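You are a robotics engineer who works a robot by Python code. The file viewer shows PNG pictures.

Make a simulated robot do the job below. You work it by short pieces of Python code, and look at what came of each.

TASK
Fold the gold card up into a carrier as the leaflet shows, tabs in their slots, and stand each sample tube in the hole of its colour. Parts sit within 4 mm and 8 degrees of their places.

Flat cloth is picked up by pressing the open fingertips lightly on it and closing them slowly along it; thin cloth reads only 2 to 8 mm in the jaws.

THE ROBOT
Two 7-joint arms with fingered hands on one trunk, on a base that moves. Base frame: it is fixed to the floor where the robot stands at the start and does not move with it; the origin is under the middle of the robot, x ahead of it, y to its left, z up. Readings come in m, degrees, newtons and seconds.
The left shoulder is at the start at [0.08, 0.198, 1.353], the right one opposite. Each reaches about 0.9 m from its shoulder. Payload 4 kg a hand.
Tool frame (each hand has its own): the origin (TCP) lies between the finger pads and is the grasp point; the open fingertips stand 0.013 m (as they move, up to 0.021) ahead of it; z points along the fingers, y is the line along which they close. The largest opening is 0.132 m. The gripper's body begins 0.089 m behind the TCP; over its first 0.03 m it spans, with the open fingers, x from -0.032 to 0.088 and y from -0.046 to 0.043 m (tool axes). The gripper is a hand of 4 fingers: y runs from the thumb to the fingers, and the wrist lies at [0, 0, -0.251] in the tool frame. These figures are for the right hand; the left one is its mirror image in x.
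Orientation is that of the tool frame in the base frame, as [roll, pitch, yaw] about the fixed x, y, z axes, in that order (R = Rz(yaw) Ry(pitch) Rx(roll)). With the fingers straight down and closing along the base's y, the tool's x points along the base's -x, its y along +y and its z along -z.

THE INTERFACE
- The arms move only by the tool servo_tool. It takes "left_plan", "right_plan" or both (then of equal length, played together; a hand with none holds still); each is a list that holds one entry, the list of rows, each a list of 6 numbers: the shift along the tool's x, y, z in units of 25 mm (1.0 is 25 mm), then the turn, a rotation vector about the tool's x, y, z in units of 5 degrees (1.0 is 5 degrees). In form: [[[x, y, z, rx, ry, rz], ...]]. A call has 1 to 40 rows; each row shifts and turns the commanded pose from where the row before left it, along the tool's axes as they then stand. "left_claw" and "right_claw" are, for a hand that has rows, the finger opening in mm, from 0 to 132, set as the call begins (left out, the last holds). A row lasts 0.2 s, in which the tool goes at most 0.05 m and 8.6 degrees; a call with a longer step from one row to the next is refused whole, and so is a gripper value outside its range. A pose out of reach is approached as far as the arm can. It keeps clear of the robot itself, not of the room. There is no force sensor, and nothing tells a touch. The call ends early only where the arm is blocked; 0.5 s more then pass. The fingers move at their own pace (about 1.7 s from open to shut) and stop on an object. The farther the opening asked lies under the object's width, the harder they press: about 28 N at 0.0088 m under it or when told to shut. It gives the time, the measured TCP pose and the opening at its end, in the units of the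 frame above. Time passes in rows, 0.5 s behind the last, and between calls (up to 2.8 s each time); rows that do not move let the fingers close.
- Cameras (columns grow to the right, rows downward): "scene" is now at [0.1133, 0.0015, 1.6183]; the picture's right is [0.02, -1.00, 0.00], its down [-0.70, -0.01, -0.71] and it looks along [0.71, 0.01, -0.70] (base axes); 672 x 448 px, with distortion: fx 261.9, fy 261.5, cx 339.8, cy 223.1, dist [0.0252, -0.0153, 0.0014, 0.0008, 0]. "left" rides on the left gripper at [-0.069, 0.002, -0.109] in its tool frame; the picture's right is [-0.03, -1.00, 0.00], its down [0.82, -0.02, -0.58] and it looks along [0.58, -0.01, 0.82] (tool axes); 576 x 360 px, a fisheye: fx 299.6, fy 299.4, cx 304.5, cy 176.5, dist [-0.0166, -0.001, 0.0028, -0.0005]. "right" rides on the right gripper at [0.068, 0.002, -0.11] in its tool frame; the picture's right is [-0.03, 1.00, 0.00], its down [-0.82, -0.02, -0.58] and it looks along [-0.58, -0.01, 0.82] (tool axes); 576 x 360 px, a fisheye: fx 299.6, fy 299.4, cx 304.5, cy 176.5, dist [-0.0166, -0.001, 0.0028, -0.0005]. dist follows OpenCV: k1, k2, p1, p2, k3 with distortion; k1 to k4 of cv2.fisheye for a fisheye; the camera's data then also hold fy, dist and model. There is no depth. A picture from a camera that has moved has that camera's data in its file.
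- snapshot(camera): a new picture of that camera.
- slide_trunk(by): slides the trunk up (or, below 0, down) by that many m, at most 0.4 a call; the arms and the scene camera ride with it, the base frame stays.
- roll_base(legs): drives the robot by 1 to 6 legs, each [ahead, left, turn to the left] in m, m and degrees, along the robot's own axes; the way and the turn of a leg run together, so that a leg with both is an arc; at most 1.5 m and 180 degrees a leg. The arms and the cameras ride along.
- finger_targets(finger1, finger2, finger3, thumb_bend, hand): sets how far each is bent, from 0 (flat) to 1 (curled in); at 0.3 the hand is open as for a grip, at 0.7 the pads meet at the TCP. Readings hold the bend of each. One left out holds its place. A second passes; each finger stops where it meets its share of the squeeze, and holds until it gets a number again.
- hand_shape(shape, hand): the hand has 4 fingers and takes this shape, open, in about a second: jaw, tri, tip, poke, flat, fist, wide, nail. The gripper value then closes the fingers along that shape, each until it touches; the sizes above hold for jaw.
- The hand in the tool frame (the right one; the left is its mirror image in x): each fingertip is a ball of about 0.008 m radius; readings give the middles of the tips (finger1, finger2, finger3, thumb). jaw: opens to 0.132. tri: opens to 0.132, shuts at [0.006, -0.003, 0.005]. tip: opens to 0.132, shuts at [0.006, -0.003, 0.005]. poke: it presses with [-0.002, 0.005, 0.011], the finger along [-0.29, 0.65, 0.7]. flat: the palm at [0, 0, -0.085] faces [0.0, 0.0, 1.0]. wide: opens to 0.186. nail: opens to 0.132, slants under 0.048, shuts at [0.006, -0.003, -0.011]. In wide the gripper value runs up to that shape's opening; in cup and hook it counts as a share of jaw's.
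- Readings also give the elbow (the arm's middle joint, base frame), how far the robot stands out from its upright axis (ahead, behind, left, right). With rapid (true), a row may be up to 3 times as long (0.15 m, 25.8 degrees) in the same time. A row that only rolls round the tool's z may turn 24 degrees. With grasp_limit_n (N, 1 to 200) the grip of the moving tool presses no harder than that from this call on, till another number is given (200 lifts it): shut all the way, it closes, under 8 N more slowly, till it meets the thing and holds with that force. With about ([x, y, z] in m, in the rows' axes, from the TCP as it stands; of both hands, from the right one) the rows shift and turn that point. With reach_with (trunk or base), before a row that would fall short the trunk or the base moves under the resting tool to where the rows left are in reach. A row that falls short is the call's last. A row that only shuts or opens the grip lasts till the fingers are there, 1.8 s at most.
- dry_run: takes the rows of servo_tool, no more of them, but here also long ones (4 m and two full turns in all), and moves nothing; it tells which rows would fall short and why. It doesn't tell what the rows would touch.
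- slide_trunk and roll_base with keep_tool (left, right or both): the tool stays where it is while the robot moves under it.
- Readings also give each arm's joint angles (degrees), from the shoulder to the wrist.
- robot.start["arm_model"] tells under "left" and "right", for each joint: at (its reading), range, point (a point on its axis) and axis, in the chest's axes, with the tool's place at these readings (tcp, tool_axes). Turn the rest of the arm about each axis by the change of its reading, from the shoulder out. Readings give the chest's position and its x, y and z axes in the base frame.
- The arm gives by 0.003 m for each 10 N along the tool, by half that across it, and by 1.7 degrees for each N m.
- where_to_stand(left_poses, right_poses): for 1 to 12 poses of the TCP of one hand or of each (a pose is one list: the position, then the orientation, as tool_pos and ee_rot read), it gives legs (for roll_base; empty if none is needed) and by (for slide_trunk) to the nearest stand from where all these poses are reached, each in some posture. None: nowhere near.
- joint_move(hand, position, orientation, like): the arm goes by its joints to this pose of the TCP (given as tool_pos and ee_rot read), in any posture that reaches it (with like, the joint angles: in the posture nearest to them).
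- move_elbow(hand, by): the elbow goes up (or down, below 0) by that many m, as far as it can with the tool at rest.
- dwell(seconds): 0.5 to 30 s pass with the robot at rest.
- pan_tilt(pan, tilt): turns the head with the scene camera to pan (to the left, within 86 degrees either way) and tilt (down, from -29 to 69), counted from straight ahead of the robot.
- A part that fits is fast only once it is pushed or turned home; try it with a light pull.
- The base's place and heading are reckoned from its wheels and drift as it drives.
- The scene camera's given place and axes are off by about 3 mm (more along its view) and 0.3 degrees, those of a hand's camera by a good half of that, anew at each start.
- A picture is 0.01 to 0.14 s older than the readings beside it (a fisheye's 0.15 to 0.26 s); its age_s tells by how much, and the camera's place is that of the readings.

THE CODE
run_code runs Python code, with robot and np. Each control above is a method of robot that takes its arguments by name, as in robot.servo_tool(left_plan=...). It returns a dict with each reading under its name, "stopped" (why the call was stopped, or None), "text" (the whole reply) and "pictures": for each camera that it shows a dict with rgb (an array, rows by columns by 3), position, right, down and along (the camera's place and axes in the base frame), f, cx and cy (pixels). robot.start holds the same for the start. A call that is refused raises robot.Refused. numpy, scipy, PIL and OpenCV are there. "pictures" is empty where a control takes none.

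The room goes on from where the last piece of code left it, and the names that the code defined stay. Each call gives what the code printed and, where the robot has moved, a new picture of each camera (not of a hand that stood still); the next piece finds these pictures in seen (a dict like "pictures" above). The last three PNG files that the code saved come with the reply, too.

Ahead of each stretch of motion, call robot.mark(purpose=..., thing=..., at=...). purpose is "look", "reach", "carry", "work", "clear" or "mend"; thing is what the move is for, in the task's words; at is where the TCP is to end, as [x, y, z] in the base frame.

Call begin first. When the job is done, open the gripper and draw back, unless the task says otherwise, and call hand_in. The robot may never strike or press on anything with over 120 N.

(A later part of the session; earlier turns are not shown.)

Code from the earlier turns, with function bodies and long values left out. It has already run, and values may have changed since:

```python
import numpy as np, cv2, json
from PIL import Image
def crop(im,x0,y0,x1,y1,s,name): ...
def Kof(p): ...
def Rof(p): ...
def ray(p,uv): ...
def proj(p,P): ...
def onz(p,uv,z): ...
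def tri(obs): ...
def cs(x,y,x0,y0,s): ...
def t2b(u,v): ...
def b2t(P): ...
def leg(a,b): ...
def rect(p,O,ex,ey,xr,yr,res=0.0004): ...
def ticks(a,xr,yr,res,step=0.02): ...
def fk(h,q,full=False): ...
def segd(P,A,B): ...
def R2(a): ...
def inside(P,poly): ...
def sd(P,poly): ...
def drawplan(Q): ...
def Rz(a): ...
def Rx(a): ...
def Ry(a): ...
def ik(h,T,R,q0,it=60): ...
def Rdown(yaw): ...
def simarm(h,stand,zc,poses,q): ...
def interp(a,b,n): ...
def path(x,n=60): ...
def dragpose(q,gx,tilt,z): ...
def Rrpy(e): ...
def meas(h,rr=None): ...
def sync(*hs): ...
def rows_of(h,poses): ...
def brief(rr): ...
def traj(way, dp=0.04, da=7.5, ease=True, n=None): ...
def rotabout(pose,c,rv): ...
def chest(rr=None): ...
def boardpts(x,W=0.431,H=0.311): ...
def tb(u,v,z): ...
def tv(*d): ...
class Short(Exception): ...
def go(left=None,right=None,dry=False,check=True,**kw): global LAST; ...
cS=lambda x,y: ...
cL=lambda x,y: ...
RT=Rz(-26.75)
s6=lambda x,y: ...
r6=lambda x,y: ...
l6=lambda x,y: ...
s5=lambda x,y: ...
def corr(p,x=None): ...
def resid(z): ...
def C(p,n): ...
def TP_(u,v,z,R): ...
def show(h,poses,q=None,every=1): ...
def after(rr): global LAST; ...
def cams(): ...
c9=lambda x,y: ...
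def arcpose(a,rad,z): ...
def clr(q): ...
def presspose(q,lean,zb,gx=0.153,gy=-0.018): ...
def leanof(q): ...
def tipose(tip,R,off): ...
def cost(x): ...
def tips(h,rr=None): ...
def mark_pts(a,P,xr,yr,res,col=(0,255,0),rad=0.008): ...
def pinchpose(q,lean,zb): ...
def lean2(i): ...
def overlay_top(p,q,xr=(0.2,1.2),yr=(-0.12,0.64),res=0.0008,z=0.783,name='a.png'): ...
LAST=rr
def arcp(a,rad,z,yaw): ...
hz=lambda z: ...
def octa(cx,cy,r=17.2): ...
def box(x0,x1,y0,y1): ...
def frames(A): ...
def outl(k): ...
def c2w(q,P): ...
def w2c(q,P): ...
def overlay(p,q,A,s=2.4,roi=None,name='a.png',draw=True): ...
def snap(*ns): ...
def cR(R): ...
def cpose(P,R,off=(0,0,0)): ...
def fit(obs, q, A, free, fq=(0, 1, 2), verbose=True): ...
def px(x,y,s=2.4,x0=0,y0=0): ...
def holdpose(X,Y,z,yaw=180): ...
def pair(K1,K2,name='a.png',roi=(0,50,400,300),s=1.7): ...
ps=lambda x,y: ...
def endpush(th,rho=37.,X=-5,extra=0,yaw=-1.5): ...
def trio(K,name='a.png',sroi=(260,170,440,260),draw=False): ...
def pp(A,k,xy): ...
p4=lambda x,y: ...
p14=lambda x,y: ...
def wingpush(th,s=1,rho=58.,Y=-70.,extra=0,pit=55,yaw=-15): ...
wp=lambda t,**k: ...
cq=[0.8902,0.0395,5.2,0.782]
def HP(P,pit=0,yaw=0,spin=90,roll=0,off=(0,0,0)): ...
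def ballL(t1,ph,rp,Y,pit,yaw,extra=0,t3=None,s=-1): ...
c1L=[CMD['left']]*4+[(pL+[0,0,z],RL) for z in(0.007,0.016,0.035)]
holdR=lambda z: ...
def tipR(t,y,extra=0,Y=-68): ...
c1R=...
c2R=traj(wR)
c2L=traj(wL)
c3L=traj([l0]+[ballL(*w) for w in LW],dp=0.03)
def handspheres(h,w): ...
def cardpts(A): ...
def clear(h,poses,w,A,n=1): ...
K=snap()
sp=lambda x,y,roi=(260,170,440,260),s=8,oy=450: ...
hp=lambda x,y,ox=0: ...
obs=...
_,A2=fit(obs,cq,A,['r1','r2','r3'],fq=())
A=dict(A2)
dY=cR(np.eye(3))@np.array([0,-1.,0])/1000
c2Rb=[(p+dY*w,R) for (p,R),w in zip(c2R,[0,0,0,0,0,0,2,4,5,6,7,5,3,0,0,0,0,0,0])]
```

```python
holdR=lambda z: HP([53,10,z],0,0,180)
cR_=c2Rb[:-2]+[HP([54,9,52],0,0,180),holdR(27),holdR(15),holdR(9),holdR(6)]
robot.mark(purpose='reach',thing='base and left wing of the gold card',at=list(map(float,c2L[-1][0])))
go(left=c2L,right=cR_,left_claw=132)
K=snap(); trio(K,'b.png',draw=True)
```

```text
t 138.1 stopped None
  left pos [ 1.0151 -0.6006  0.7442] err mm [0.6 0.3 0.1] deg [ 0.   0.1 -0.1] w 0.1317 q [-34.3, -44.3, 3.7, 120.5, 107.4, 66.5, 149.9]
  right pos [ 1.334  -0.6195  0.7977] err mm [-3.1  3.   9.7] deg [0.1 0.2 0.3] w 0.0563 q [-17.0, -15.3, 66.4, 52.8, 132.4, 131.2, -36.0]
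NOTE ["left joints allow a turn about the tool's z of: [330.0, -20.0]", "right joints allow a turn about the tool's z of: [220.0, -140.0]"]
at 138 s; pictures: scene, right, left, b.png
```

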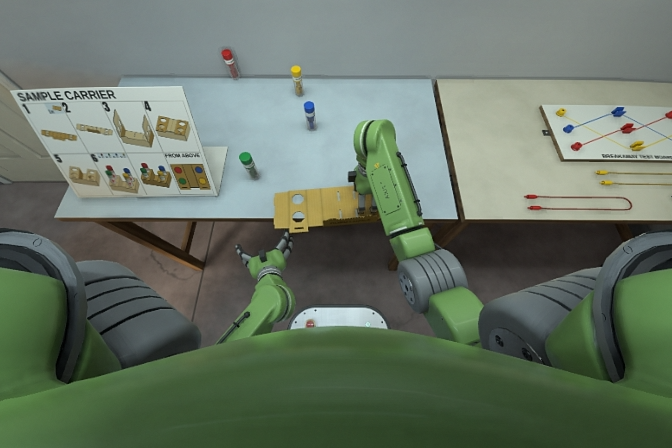

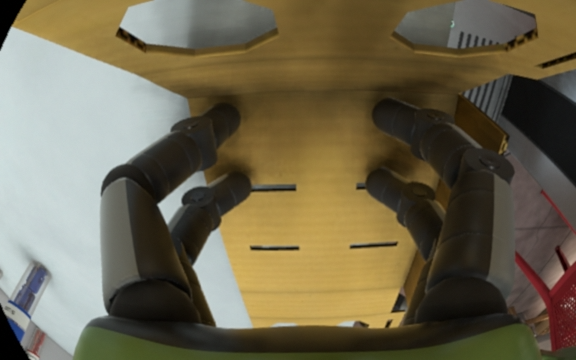

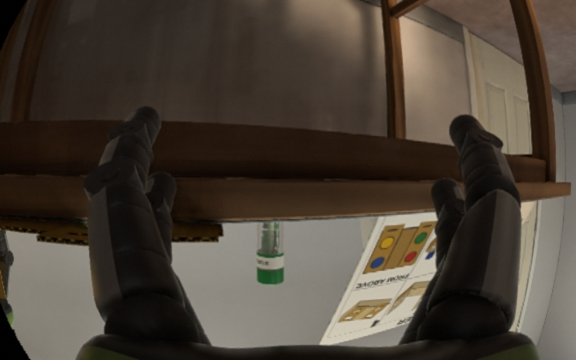

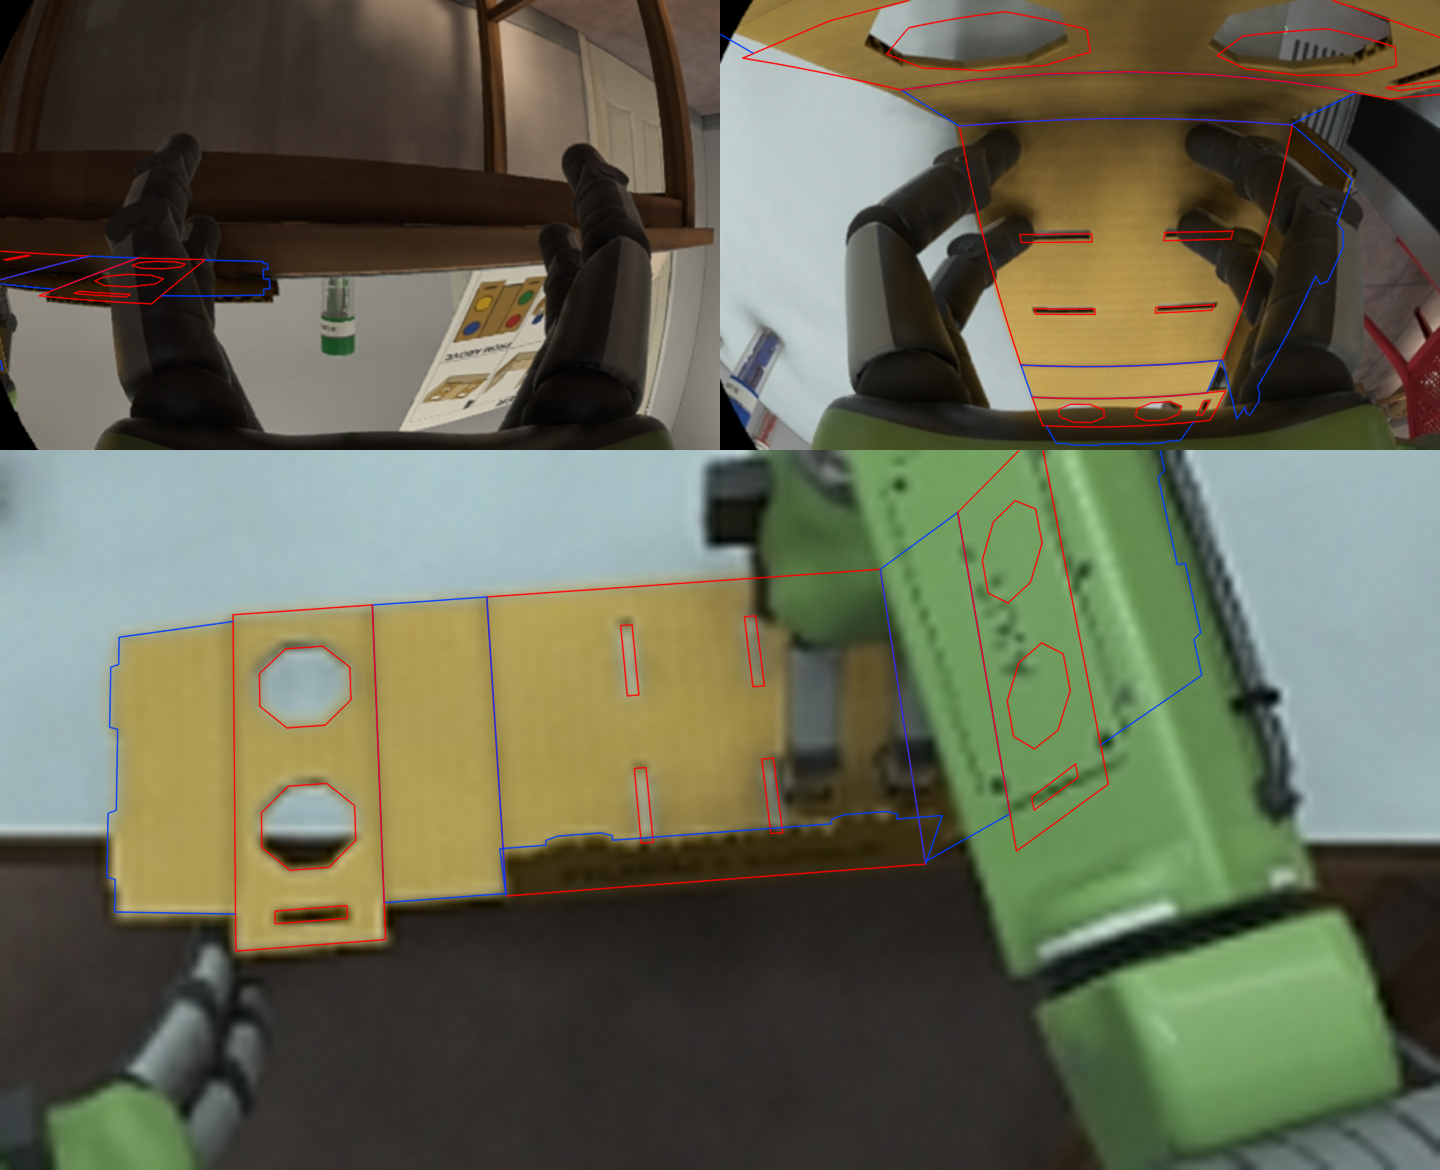

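```python
robot.mark(purpose='work',thing='left side wall of the gold card',at=list(map(float,c3L[-1][0])))
go(left=c3L[:6])
K=snap(); A.update(l1=58,l2=20,l3=2); trio(K,'b.png',draw=True)
```

```text
t 139.8 stopped None
  left pos [ 1.0753 -0.6021  0.8715] err mm [-0.4  1.7  0.2] deg [0.  0.3 0.2] w 0.1317 q [-24.7, -48.4, 23.0, 137.2, 131.8, 87.0, 95.1]
  right pos [ 1.3338 -0.62    0.7979] err mm [-3.3  2.5  9.9] deg [-0.   0.2  0.4] w 0.0556 q [-17.0, -15.3, 66.5, 52.8, 132.4, 131.4, -36.1]
NOTE ["left joints allow a turn about the tool's z of: [270.0, -80.0]"]
at 140 s; pictures: scene, left, b.png
```

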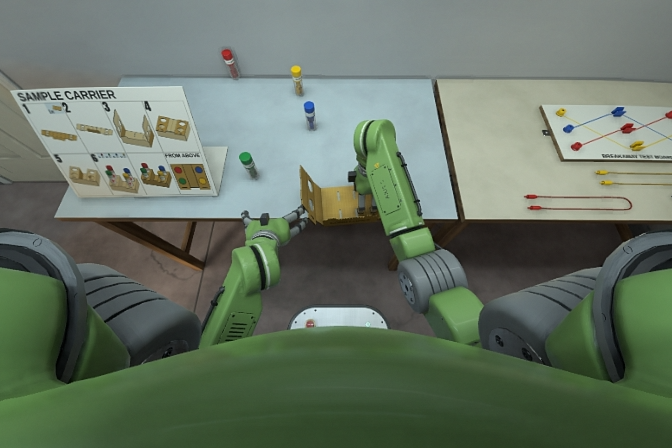

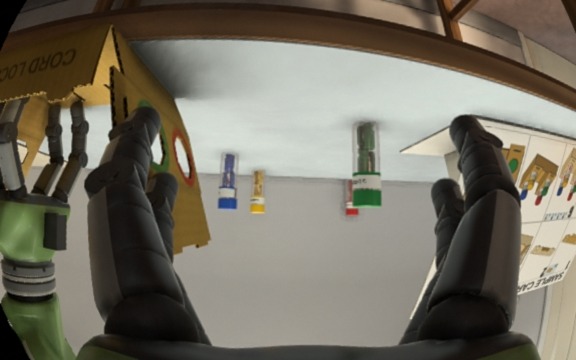

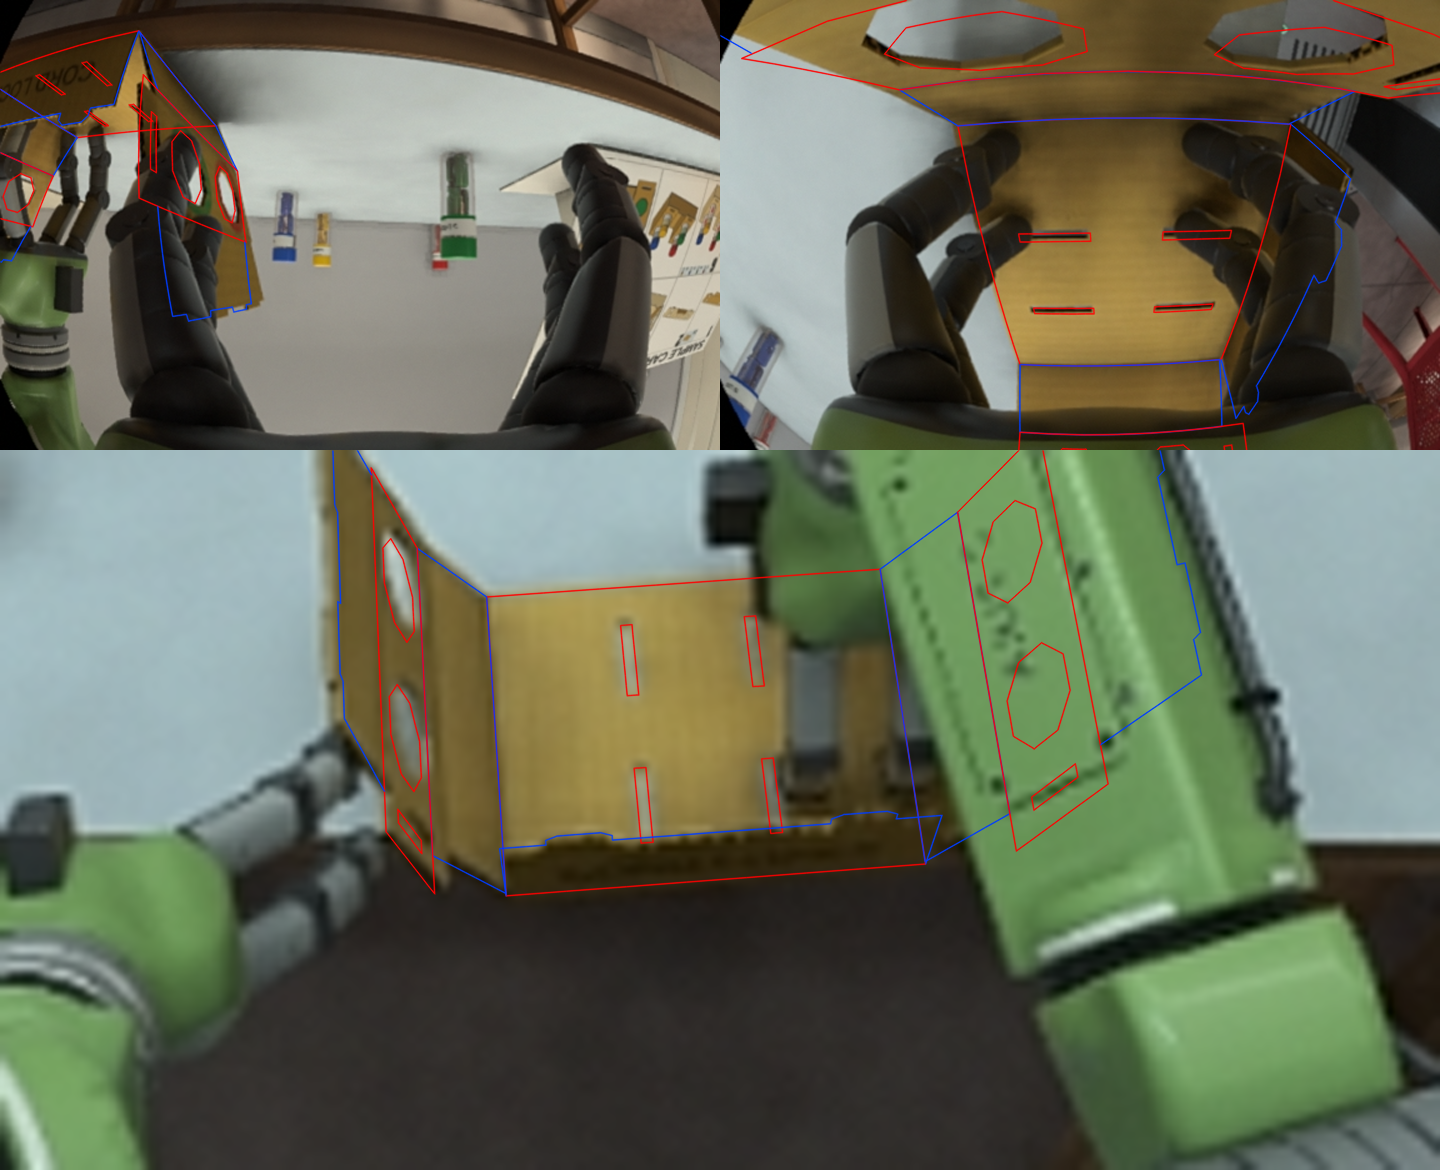

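```python
obs=[(K['scene'],'l2',(26.7,-29.5),sp(406,735)),(K['scene'],'l2',(26.7,29.5),sp(398,580)),(K['scene'],'l2',(0,-77),sp(447,885)),(K['scene'],'l3',(43.5,-58),sp(332,722)),
(K['left'],'l3',(43.5,57),hp(263,298)),(K['left'],'l2',(0,-77),hp(138,83)),(K['left'],'l2',(26.7,29.5),hp(228,196))]
_,A2=fit(obs,cq,A,['l1','l2','l3'],fq=())
a=overlay(K['left'],cq,A2,s=4,roi=(0,0,288,280),name='a.png');a=overlay(K['left'],cq,A2,s=4,roi=(0,0,288,280),name='b.png',draw=False)
print(w2c(cq,meas('left')[0]+meas('left')[1]@np.array(LAST['left_fingertips']).T[:,1]))
```

```text
[0.8902 0.0395 5.2    0.782 ] {'e': 89.0, 'r1': 55.3, 'r2': 10.6, 'r3': -12.2, 'l1': 62.7, 'l2': 4.4, 'l3': 10.4} res [[-0.8, 0.3], [-0.6, 1.2], [-0.5, 0.7], [-1.9, 0.1], [-0.2, 2.9], [-1.7, -3.5], [-0.4, -1.1]]
[-124.4225  -48.4704   98.5519]
at 140 s; pictures: a.png, b.png
```

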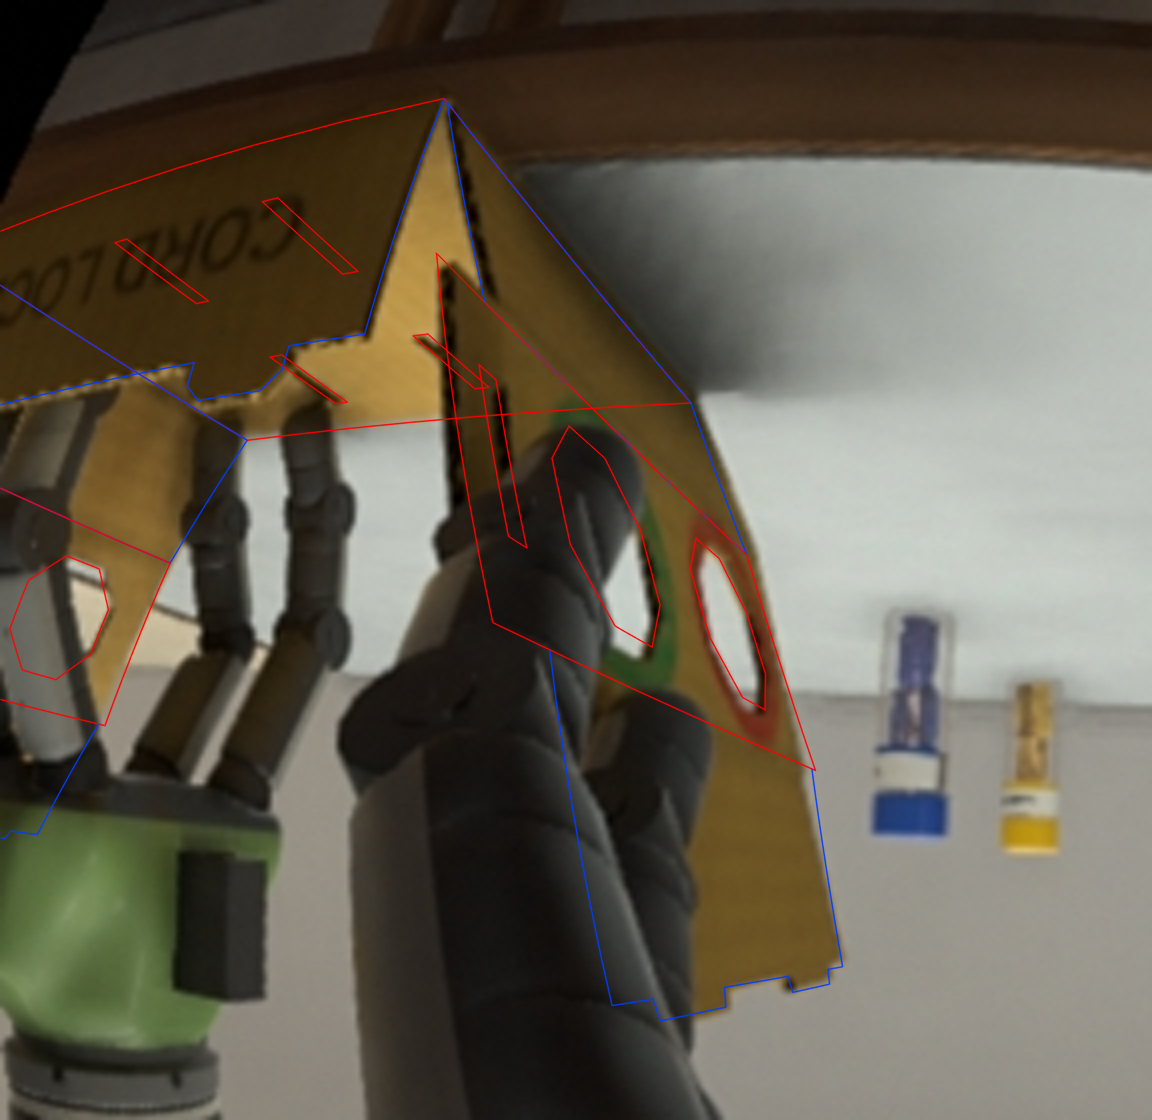

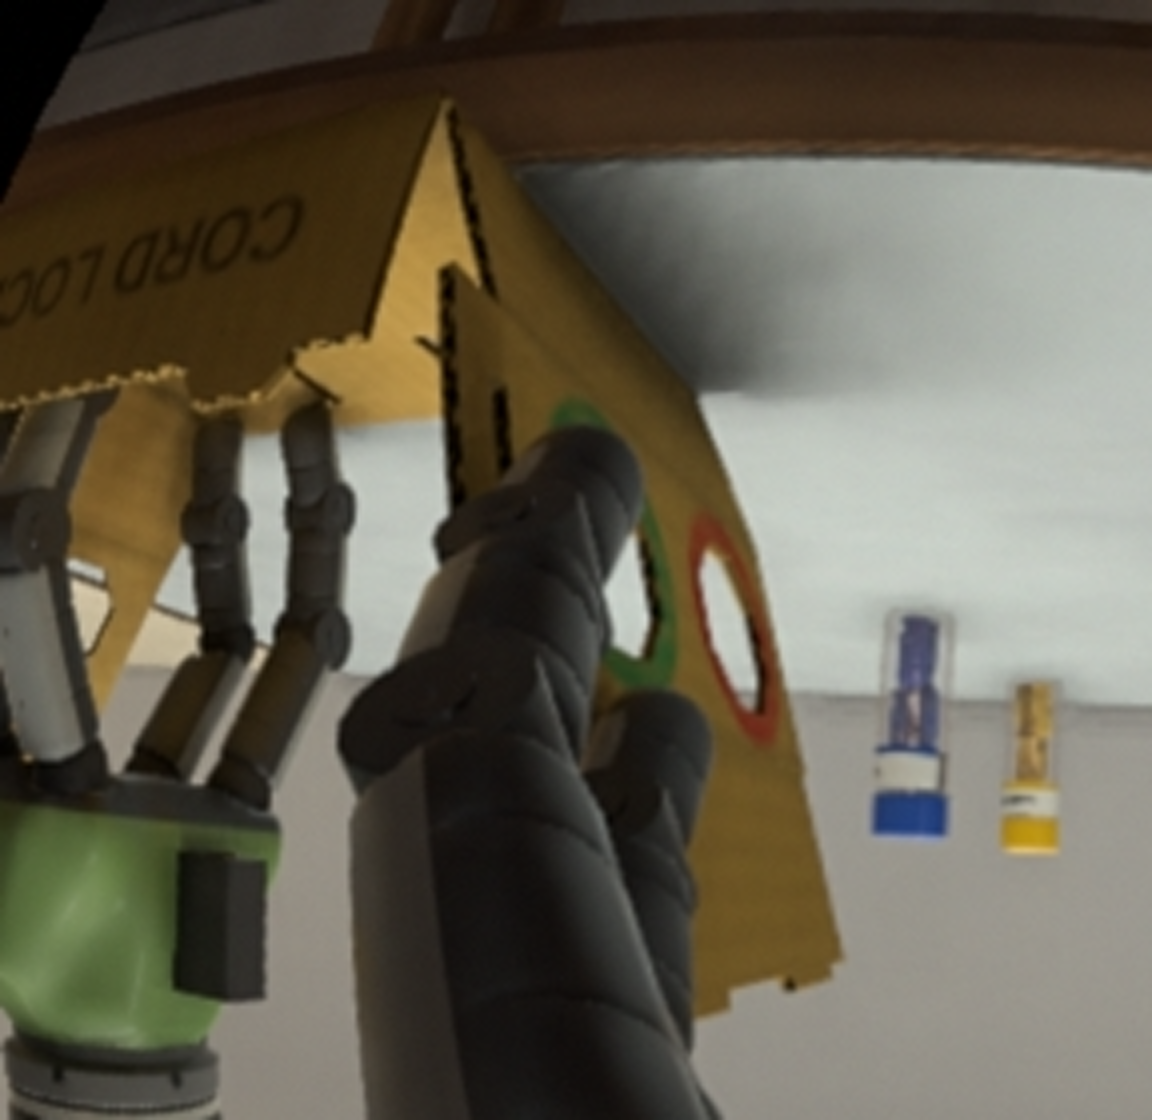

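```python
go(left=c3L[6:14])
K=snap(); A.update(l1=100,l2=22,l3=2); trio(K,'b.png',draw=True)
```

```text
t 141.9 stopped None
  left pos [ 1.1707 -0.5666  0.8829] err mm [-1.1  1.3  0.3] deg [0.4 0.1 0.4] w 0.132 q [-15.6, -21.4, 72.2, 65.0, 113.0, 155.7, 44.0]
  right pos [ 1.3355 -0.62    0.798 ] err mm [-1.6  2.5 10. ] deg [0.2 0.2 0.4] w 0.0557 q [-17.0, -12.1, 56.5, 59.5, 132.8, 130.7, -35.8]
NOTE ["left joints allow a turn about the tool's z of: [220.0, -130.0]"]
at 142 s; pictures: scene, left, b.png
```

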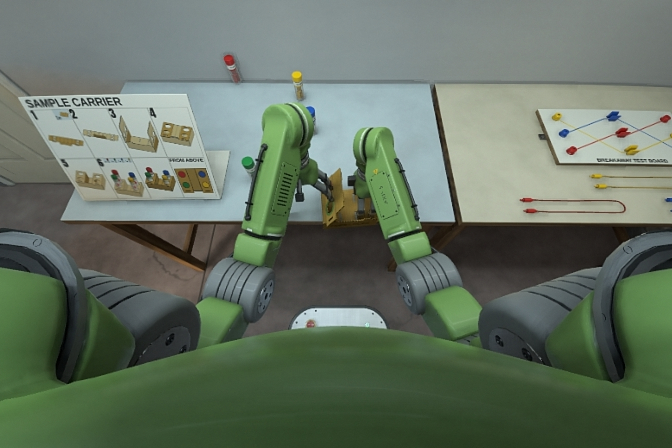

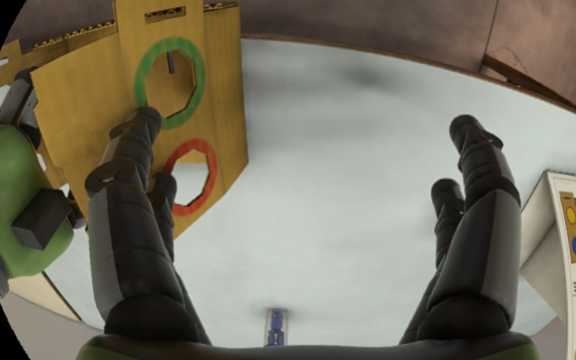

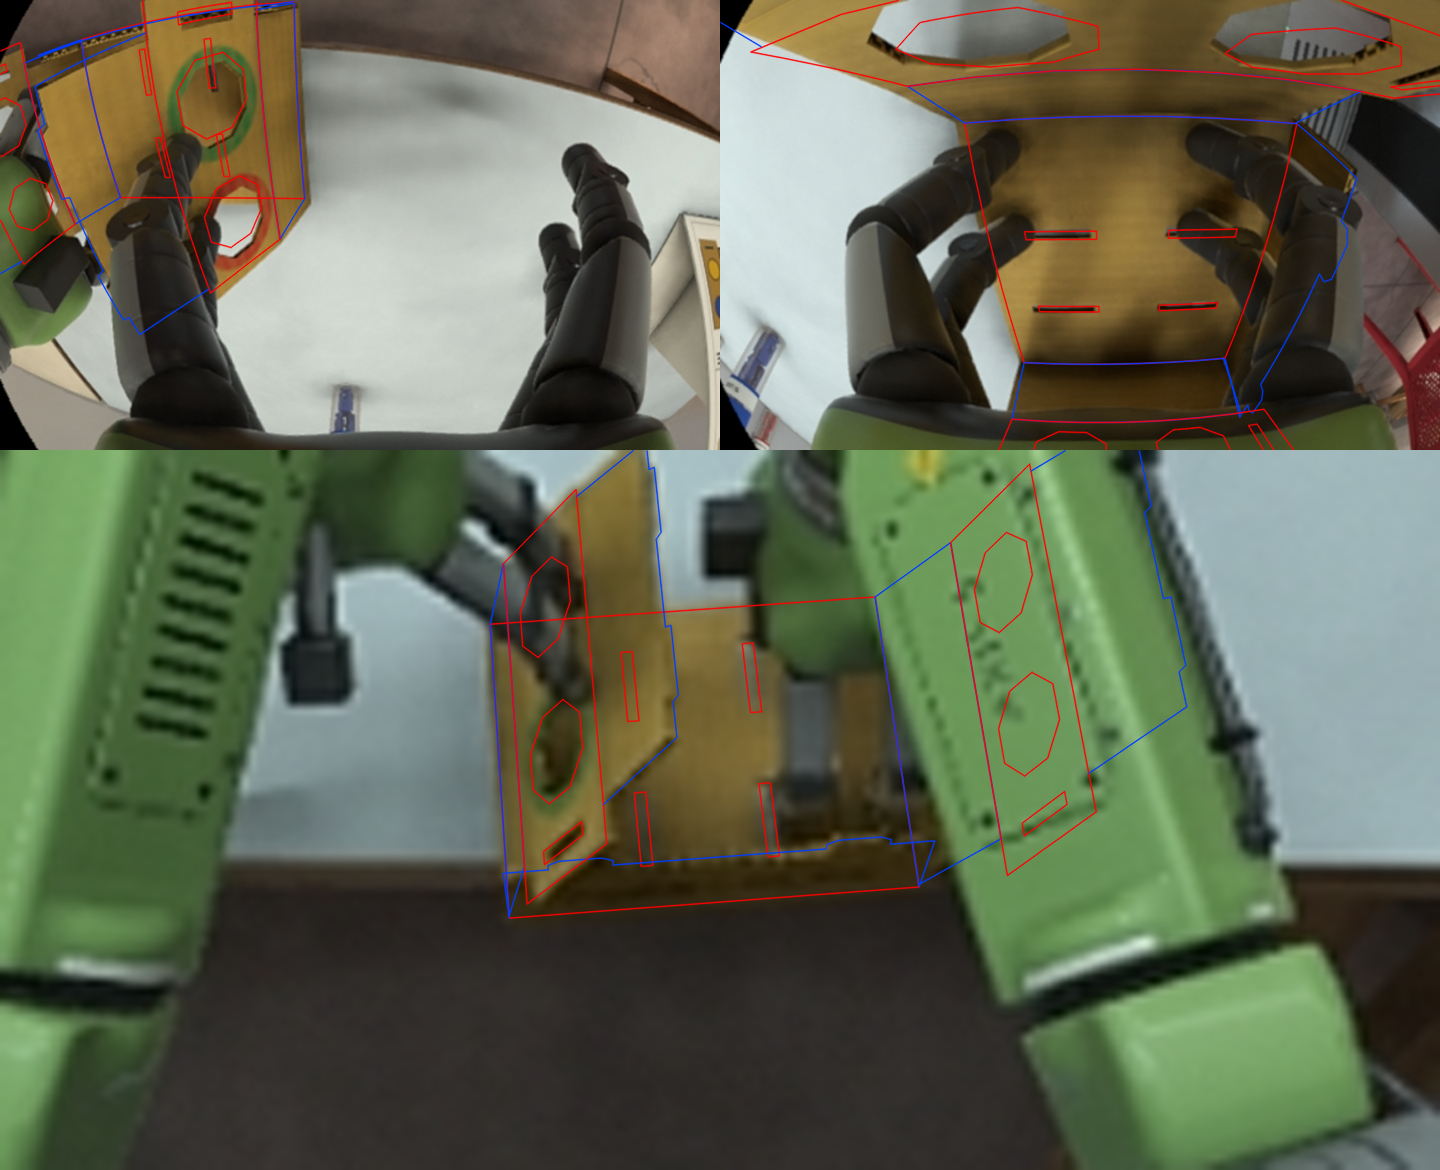

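```python
import os
print([f for f in os.listdir('.') if f.endswith('.png')])
def findp(o,d=0):
    if isinstance(o,dict):
        if 'rgb' in o: return [o]
        return sum([findp(v,d+1) for v in o.values()],[]) if d<3 else []
    if isinstance(o,(list,tuple)) and d<3 and len(o)<200: return sum([findp(v,d+1) for v in o],[])
    return []
ALL={}
for k,v in list(globals().items()):
    if k.startswith('_') or k=='ALL': continue
    for p in findp(v): ALL.setdefault(id(p['rgb']),(k,p))
for i,(k,p) in enumerate(ALL.values()): print(i,k,p['rgb'].shape[:2],b2t(np.array(p['position'])).round(2),(np.array(p['along'])@RT).round(2))
```

```text
['a.png', 'c.png', 'b.png']
0 seen (448, 672) [ 0.87 -0.33  1.51] [-0.    0.41 -0.91]
1 seen (360, 576) [1.01 0.06 0.91] [-0.58 -0.04 -0.81]
2 seen (360, 576) [ 0.78 -0.04  0.99] [-0.07  0.58 -0.81]
3 st (448, 672) [-0.43  0.06  1.62] [ 0.63  0.33 -0.7 ]
4 st (360, 576) [-0.21  0.03  1.12] [ 0.52  0.25 -0.82]
5 st (360, 576) [-0.2   0.31  1.07] [-0.51 -0.28 -0.82]
6 S2 (448, 672) [-0.44 -0.02  1.61] [ 0.54 -0.35 -0.77]
7 S3 (448, 672) [ 0.29 -0.38  1.61] [-0.01  0.67 -0.74]
8 R3 (360, 576) [ 0.41 -0.19  1.12] [ 0.01  0.58 -0.82]
9 S4 (448, 672) [ 0.64 -0.03  1.52] [-0.01  0.41 -0.91]
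10 R4 (360, 576) [0.76 0.18 1.04] [ 0.    0.58 -0.82]
11 L4 (360, 576) [0.37 0.3  1.  ] [ 0.23 -0.53 -0.82]
12 S5 (448, 672) [ 0.64 -0.03  1.52] [-0.01  0.4  -0.91]
13 L5 (360, 576) [0.39 0.25 1.02] [ 0.24 -0.52 -0.82]
14 R5 (360, 576) [0.76 0.18 1.04] [ 0.    0.58 -0.82]
15 S6 (448, 672) [ 0.64 -0.03  1.66] [-0.01  0.4  -0.91]
16 L6 (360, 576) [0.39 0.25 1.17] [ 0.24 -0.53 -0.82]
17 R6 (360, 576) [0.76 0.18 1.18] [ 0.    0.58 -0.82]
18 K7 (448, 672) [ 0.54 -0.03  1.66] [-0.    0.4  -0.92]
19 K7 (360, 576) [0.66 0.18 1.18] [ 0.    0.58 -0.82]
20 K7 (360, 576) [0.3  0.25 1.17] [ 0.25 -0.53 -0.81]
21 K8 (448, 672) [ 0.55 -0.03  1.67] [-0.    0.4  -0.92]
22 K8 (360, 576) [0.67 0.18 1.18] [ 0.    0.58 -0.82]
23 K8 (360, 576) [0.27 0.31 1.18] [ 0.52  0.27 -0.81]
24 K9 (448, 672) [ 0.55 -0.03  1.66] [-0.    0.4  -0.92]
25 K9 (360, 576) [0.25 0.22 1.14] [ 0.59 -0.09 -0.81]
26 K9 (360, 576) [0.67 0.18 1.19] [ 0.    0.57 -0.82]
27 Sx (448, 672) [ 0.87 -0.33  1.48] [ 0.    0.4  -0.92]
28 K10 (448, 672) [ 0.55 -0.03  1.55] [-0.    0.4  -0.92]
29 K10 (360, 576) [0.67 0.18 1.07] [ 0.    0.58 -0.82]
30 K10 (360, 576) [-0.16  0.09  1.06] [ 0.54  0.23 -0.81]
31 K11 (448, 672) [ 0.54 -0.03  1.54] [-0.    0.4  -0.92]
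32 K11 (360, 576) [0.46 0.41 0.91] [ 0.03  0.86 -0.52]
33 K11 (360, 576) [-0.16  0.09  1.06] [ 0.54  0.23 -0.81]
34 K12 (448, 672) [ 0.54 -0.03  1.54] [-0.    0.4  -0.92]
35 K12 (360, 576) [0.49 0.35 0.88] [ 0.08  0.83 -0.55]
36 K12 (360, 576) [-0.16  0.09  1.06] [ 0.54  0.23 -0.81]
37 HIST (448, 672) [ 0.54 -0.03  1.54] [-0.    0.4  -0.92]
38 HIST (360, 576) [0.51 0.38 0.89] [ 0.07  0.86 -0.51]
39 HIST (360, 576) [-0.16  0.09  1.06] [ 0.54  0.23 -0.81]
40 HIST (448, 672) [ 0.55 -0.03  1.54] [-0.    0.4  -0.92]
41 HIST (360, 576) [0.51 0.38 0.88] [ 0.07  0.85 -0.51]
42 HIST (360, 576) [-0.16  0.09  1.06] [ 0.54  0.23 -0.81]
43 HIST (448, 672) [ 0.54 -0.03  1.54] [-0.    0.4  -0.92]
44 HIST (360, 576) [0.51 0.38 0.88] [ 0.06  0.85 -0.52]
45 HIST (360, 576) [-0.16  0.09  1.06] [ 0.54  0.23 -0.81]
46 HIST (448, 672) [ 0.54 -0.03  1.54] [-0.    0.4  -0.92]
47 HIST (360, 576) [0.51 0.38 0.88] [ 0.07  0.86 -0.51]
48 HIST (360, 576) [-0.16  0.09  1.06] [ 0.54  0.23 -0.81]
49 HIST (448, 672) [ 0.55 -0.03  1.54] [-0.    0.4  -0.92]
50 HIST (360, 576) [0.55 0.33 0.88] [ 0.13  0.85 -0.51]
51 HIST (360, 576) [-0.16  0.09  1.06] [ 0.54  0.23 -0.81]
52 HIST (448, 672) [ 0.55 -0.03  1.54] [-0.    0.4  -0.92]
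53 HIST (360, 576) [0.61 0.22 0.89] [ 0.4   0.62 -0.68]
54 HIST (360, 576) [-0.16  0.09  1.06] [ 0.54  0.23 -0.81]
55 HIST (448, 672) [ 0.55 -0.03  1.54] [-0.    0.4  -0.92]
56 HIST (360, 576) [0.71 0.1  0.89] [ 0.53  0.51 -0.68]
57 HIST (360, 576) [-0.16  0.09  1.06] [ 0.54  0.23 -0.81]
58 HIST (448, 672) [ 0.86 -0.33  1.49] [ 0.01  0.4  -0.92]
59 HIST (360, 576) [0.7  0.1  0.89] [ 0.53  0.51 -0.68]
60 HIST (360, 576) [ 0.16 -0.19  1.  ] [ 0.54  0.22 -0.81]
61 HIST (448, 672) [ 0.86 -0.33  1.49] [ 0.01  0.4  -0.92]
62 HIST (360, 576) [ 1.08 -0.07  0.9 ] [ 0.01  0.73 -0.68]
63 HIST (360, 576) [ 0.16 -0.19  1.  ] [ 0.54  0.22 -0.81]
64 HIST (448, 672) [ 0.87 -0.33  1.49] [ 0.    0.4  -0.92]
65 HIST (360, 576) [ 1.08 -0.07  0.89] [-0.01  0.74 -0.68]
66 HIST (360, 576) [0.77 0.05 0.92] [ 0.58  0.03 -0.81]
67 HIST (448, 672) [ 0.87 -0.33  1.49] [ 0.    0.4  -0.92]
68 HIST (360, 576) [0.77 0.06 0.9 ] [ 0.59  0.03 -0.81]
69 HIST (360, 576) [ 1.09 -0.07  0.89] [-0.01  0.74 -0.67]
70 HIST (448, 672) [ 0.87 -0.33  1.48] [ 0.    0.4  -0.92]
71 HIST (360, 576) [0.77 0.06 0.91] [ 0.58  0.03 -0.81]
72 HIST (360, 576) [ 0.89 -0.21  0.76] [ 0.    0.99 -0.12]
73 HIST (448, 672) [ 0.87 -0.33  1.48] [ 0.    0.4  -0.92]
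74 HIST (360, 576) [0.77 0.06 0.91] [ 0.59  0.02 -0.81]
75 HIST (360, 576) [ 0.89 -0.18  0.83] [-0.    0.99 -0.12]
76 HIST (448, 672) [ 0.87 -0.33  1.48] [ 0.    0.4  -0.92]
77 HIST (360, 576) [0.77 0.06 0.91] [ 0.59  0.02 -0.81]
78 HIST (360, 576) [ 0.89 -0.2   0.83] [-0.    0.99 -0.12]
79 HIST (448, 672) [ 0.87 -0.33  1.48] [ 0.    0.4  -0.92]
80 HIST (360, 576) [0.77 0.06 0.91] [ 0.59  0.02 -0.81]
81 HIST (360, 576) [ 0.89 -0.22  0.83] [-0.    0.99 -0.12]
82 HIST (360, 576) [0.77 0.07 0.9 ] [ 0.58  0.03 -0.81]
83 HIST (448, 672) [ 0.87 -0.33  1.48] [ 0.    0.4  -0.92]
84 HIST (360, 576) [0.77 0.07 0.91] [ 0.59  0.03 -0.81]
85 HIST (360, 576) [ 0.9  -0.16  0.87] [-0.02  0.94 -0.34]
86 HIST (448, 672) [ 0.87 -0.33  1.48] [ 0.    0.4  -0.92]
87 HIST (360, 576) [0.77 0.07 0.91] [ 0.59  0.03 -0.81]
88 HIST (360, 576) [ 0.9  -0.2   0.83] [-0.06  0.99 -0.15]
89 HIST (448, 672) [ 0.87 -0.33  1.48] [ 0.    0.4  -0.92]
90 HIST (360, 576) [0.77 0.07 0.91] [ 0.58  0.03 -0.81]
91 HIST (360, 576) [ 0.89 -0.14  0.87] [-0.06  0.92 -0.39]
92 HIST (360, 576) [0.77 0.07 0.91] [ 0.59  0.02 -0.81]
93 HIST (360, 576) [ 0.9  -0.2   0.83] [-0.06  0.99 -0.15]
94 HIST (448, 672) [ 0.87 -0.33  1.48] [ 0.    0.4  -0.92]
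95 HIST (360, 576) [0.77 0.07 0.9 ] [ 0.59  0.03 -0.81]
96 HIST (360, 576) [ 1.07 -0.18  0.75] [0.21 0.98 0.01]
97 HIST (448, 672) [ 0.87 -0.33  1.48] [ 0.    0.4  -0.92]
98 HIST (360, 576) [0.78 0.07 0.9 ] [ 0.58  0.03 -0.81]
99 HIST (360, 576) [ 1.07 -0.17  0.81] [0.21 0.98 0.  ]
100 HIST (448, 672) [ 0.87 -0.33  1.48] [ 0.    0.4  -0.92]
101 HIST (360, 576) [0.78 0.07 0.91] [ 0.58  0.03 -0.81]
102 HIST (360, 576) [ 1.02 -0.17  0.84] [0.21 0.98 0.  ]
103 HIST (448, 672) [ 0.87 -0.33  1.48] [ 0.    0.4  -0.92]
104 HIST (360, 576) [0.78 0.07 0.91] [ 0.58  0.03 -0.81]
105 HIST (360, 576) [ 1.02 -0.17  0.84] [0.21 0.98 0.  ]
106 HIST (448, 672) [ 0.87 -0.33  1.48] [ 0.    0.4  -0.92]
107 HIST (360, 576) [0.77 0.07 0.93] [ 0.58  0.02 -0.81]
108 HIST (360, 576) [ 1.03 -0.19  0.81] [0.21 0.98 0.  ]
109 HIST (448, 672) [ 0.87 -0.33  1.48] [ 0.    0.4  -0.92]
110 HIST (360, 576) [ 0.69 -0.19  0.75] [-0.4   0.92  0.01]
111 HIST (360, 576) [1.01 0.06 0.91] [-0.58 -0.04 -0.82]
112 HIST (448, 672) [ 0.87 -0.33  1.48] [ 0.    0.4  -0.92]
113 HIST (360, 576) [ 0.72 -0.17  0.9 ] [-0.15  0.98 -0.17]
114 HIST (360, 576) [1.01 0.06 0.91] [-0.58 -0.05 -0.81]
115 HIST (448, 672) [ 0.87 -0.33  1.5 ] [ 0.    0.4  -0.92]
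116 HIST (360, 576) [ 0.78 -0.04  0.99] [-0.08  0.58 -0.81]
117 HIST (360, 576) [1.01 0.06 0.91] [-0.58 -0.04 -0.81]
at 142 s; pictures: none, as the robot has not moved
```

```python
PL=[p for k,p in ALL.values()]
def big(p,roi,s): 
    x0,y0,x1,y1=roi; return cv2.resize(p['rgb'][y0:y1,x0:x1],None,fx=s,fy=s,interpolation=cv2.INTER_CUBIC)
Image.fromarray(big(PL[7],(240,150,440,290),7)).save('a.png')
Image.fromarray(big(PL[8],(0,0,576,360),2.4)).save('b.png')
Image.fromarray(big(PL[112],(0,80,220,210),6.5)).save('c.png')
```

```text
at 142 s; pictures: a.png, b.png, c.png
```

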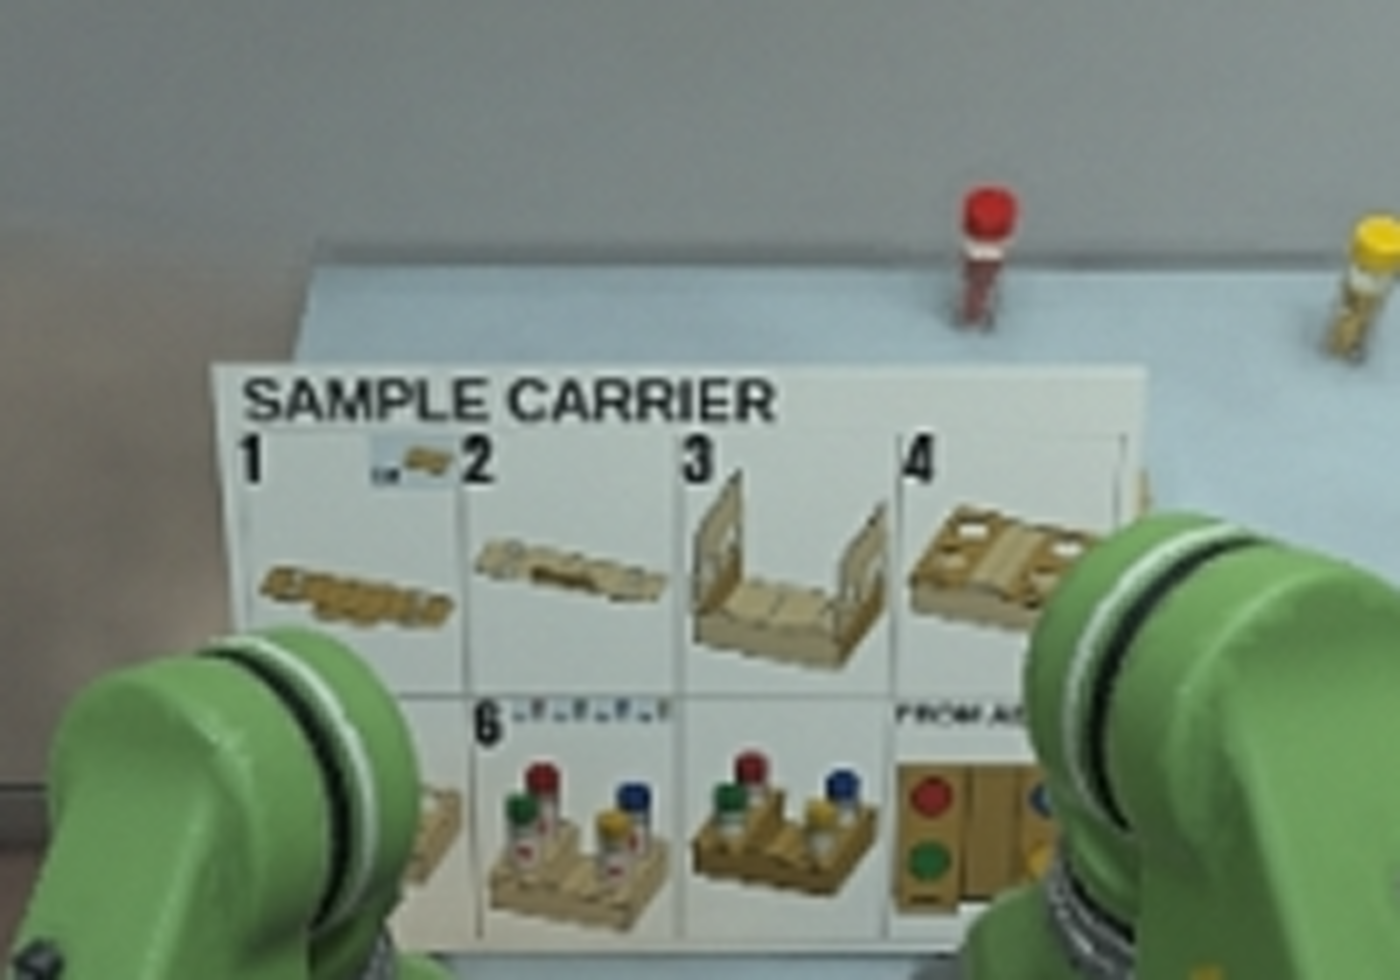

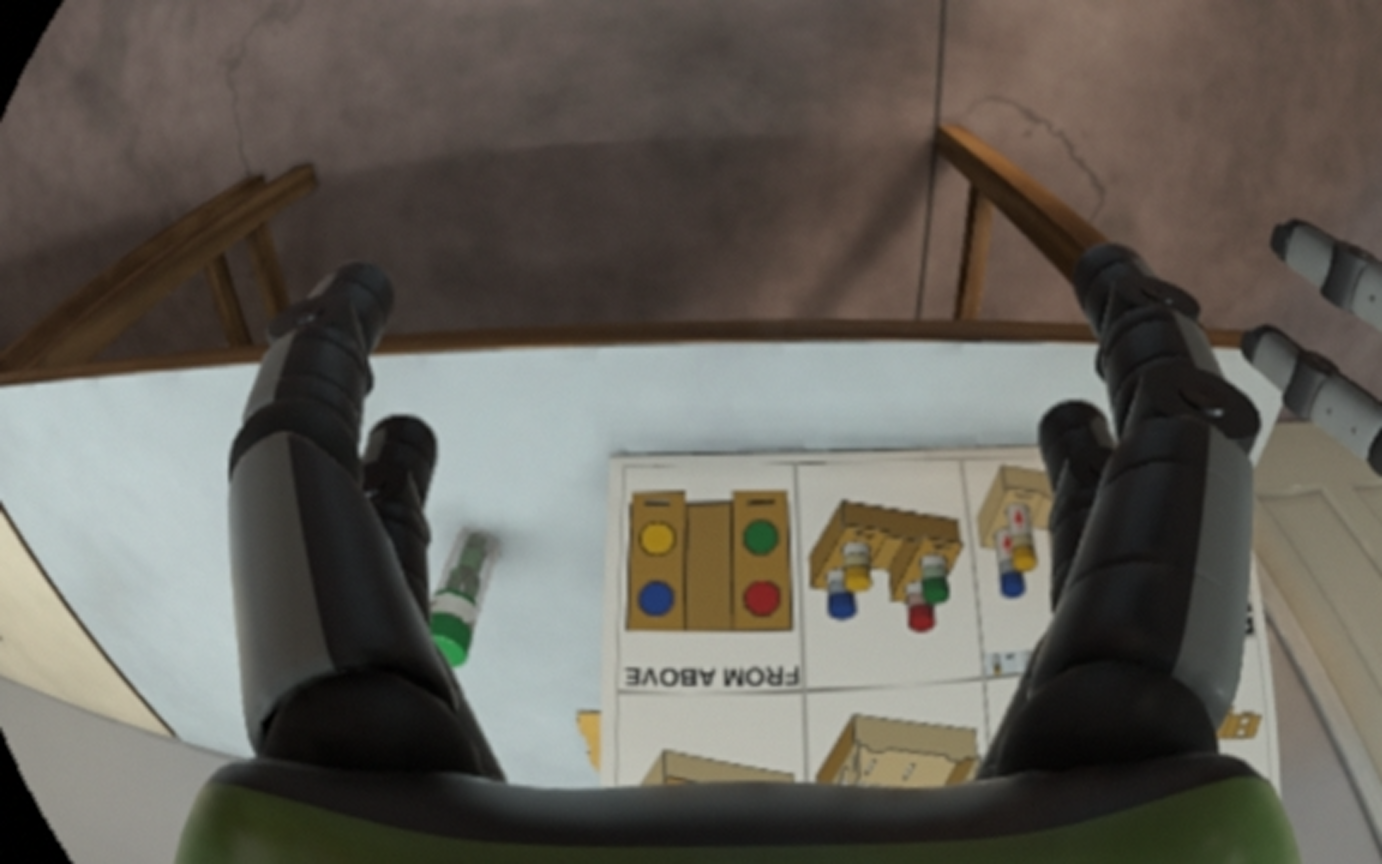

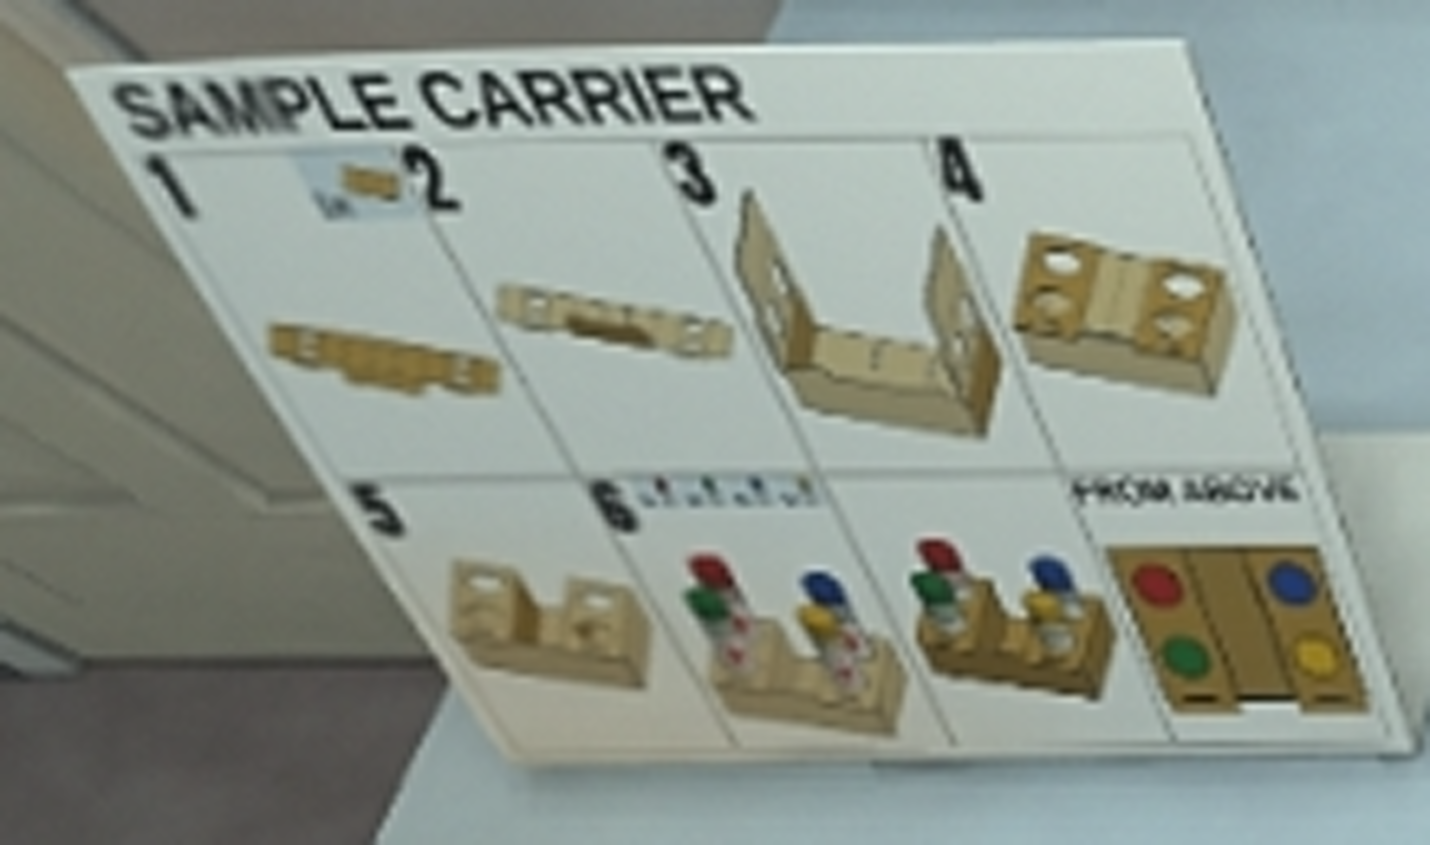

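```python
Image.fromarray(big(K['left'],(20,0,290,260),4)).save('a.png')
overlay(K['left'],cq,A,s=4,roi=(20,0,290,260),name='b.png')
hR=lambda X,Y,z,sp_=90,pit=0,roll=0: HP([X,Y,z],pit,0,sp_,roll)
r1_=[holdR(6),holdR(6),holdR(14),HP([55,10,40],0,0,180),HP([57,10,75],0,0,180)]
r2_=traj([r1_[-1],hR(62,12,128,172),hR(120,12,146,140),hR(200,8,146,105),hR(244,0,135),hR(244,0,108)],da=14)
print(len(r2_)); print(LAST['chest position'])
go(right=r1_+traj([r1_[-1],hR(62,12,128,172),hR(120,12,146,140),hR(200,8,146,105),hR(244,0,135),hR(244,0,108)]),dry=True)
show('right',r1_+r2_,every=2)
```

```text
9
[1.0556, -1.0128, 1.2687]
every row is in reach
right fingertips at the last pose, as now bent (base frame): [[1.47, -0.703, 0.884], [1.484, -0.67, 0.884], [1.55, -0.696, 0.883], [1.538, -0.73, 0.884]]
[0.942 0.054 0.788] [-17. -12.  55.  60. 134. 129. -34.] 0.0001 [ 1.03 -0.24  1.01] [0.94 0.05 1.04]
[0.942 0.054 0.796] [-17. -12.  56.  59. 133. 131. -35.] 0.0001 [ 1.03 -0.24  1.01] [0.94 0.05 1.05]
[0.946 0.055 0.857] [-16. -15.  69.  56. 124. 143. -44.] 0.0 [ 1.03 -0.23  1.04] [0.95 0.05 1.11]
[0.955 0.057 0.911] [-15. -16.  81.  50. 116. 153. -44.] 0.0 [ 1.03 -0.22  1.07] [0.95 0.06 1.16]
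[1.005 0.062 0.927] [ -8. -18.  84.  50. 111. 158. -28.] 0.0 [ 1.05 -0.22  1.07] [1.01 0.06 1.18]
[1.068 0.065 0.928] [  1. -17.  83.  52. 109. 160. -11.] 0.0 [ 1.06 -0.22  1.07] [1.07 0.06 1.18]
[1.133 0.062 0.91 ] [ 10. -15.  75.  57. 109. 161.   4.] 0.0 [ 1.08 -0.22  1.05] [1.13 0.06 1.16]
[1.133 0.062 0.89 ] [ 10. -13.  67.  63. 110. 160.   5.] 0.0 [ 1.08 -0.22  1.04] [1.13 0.06 1.14]
at 142 s; pictures: scene, a.png, b.png
```

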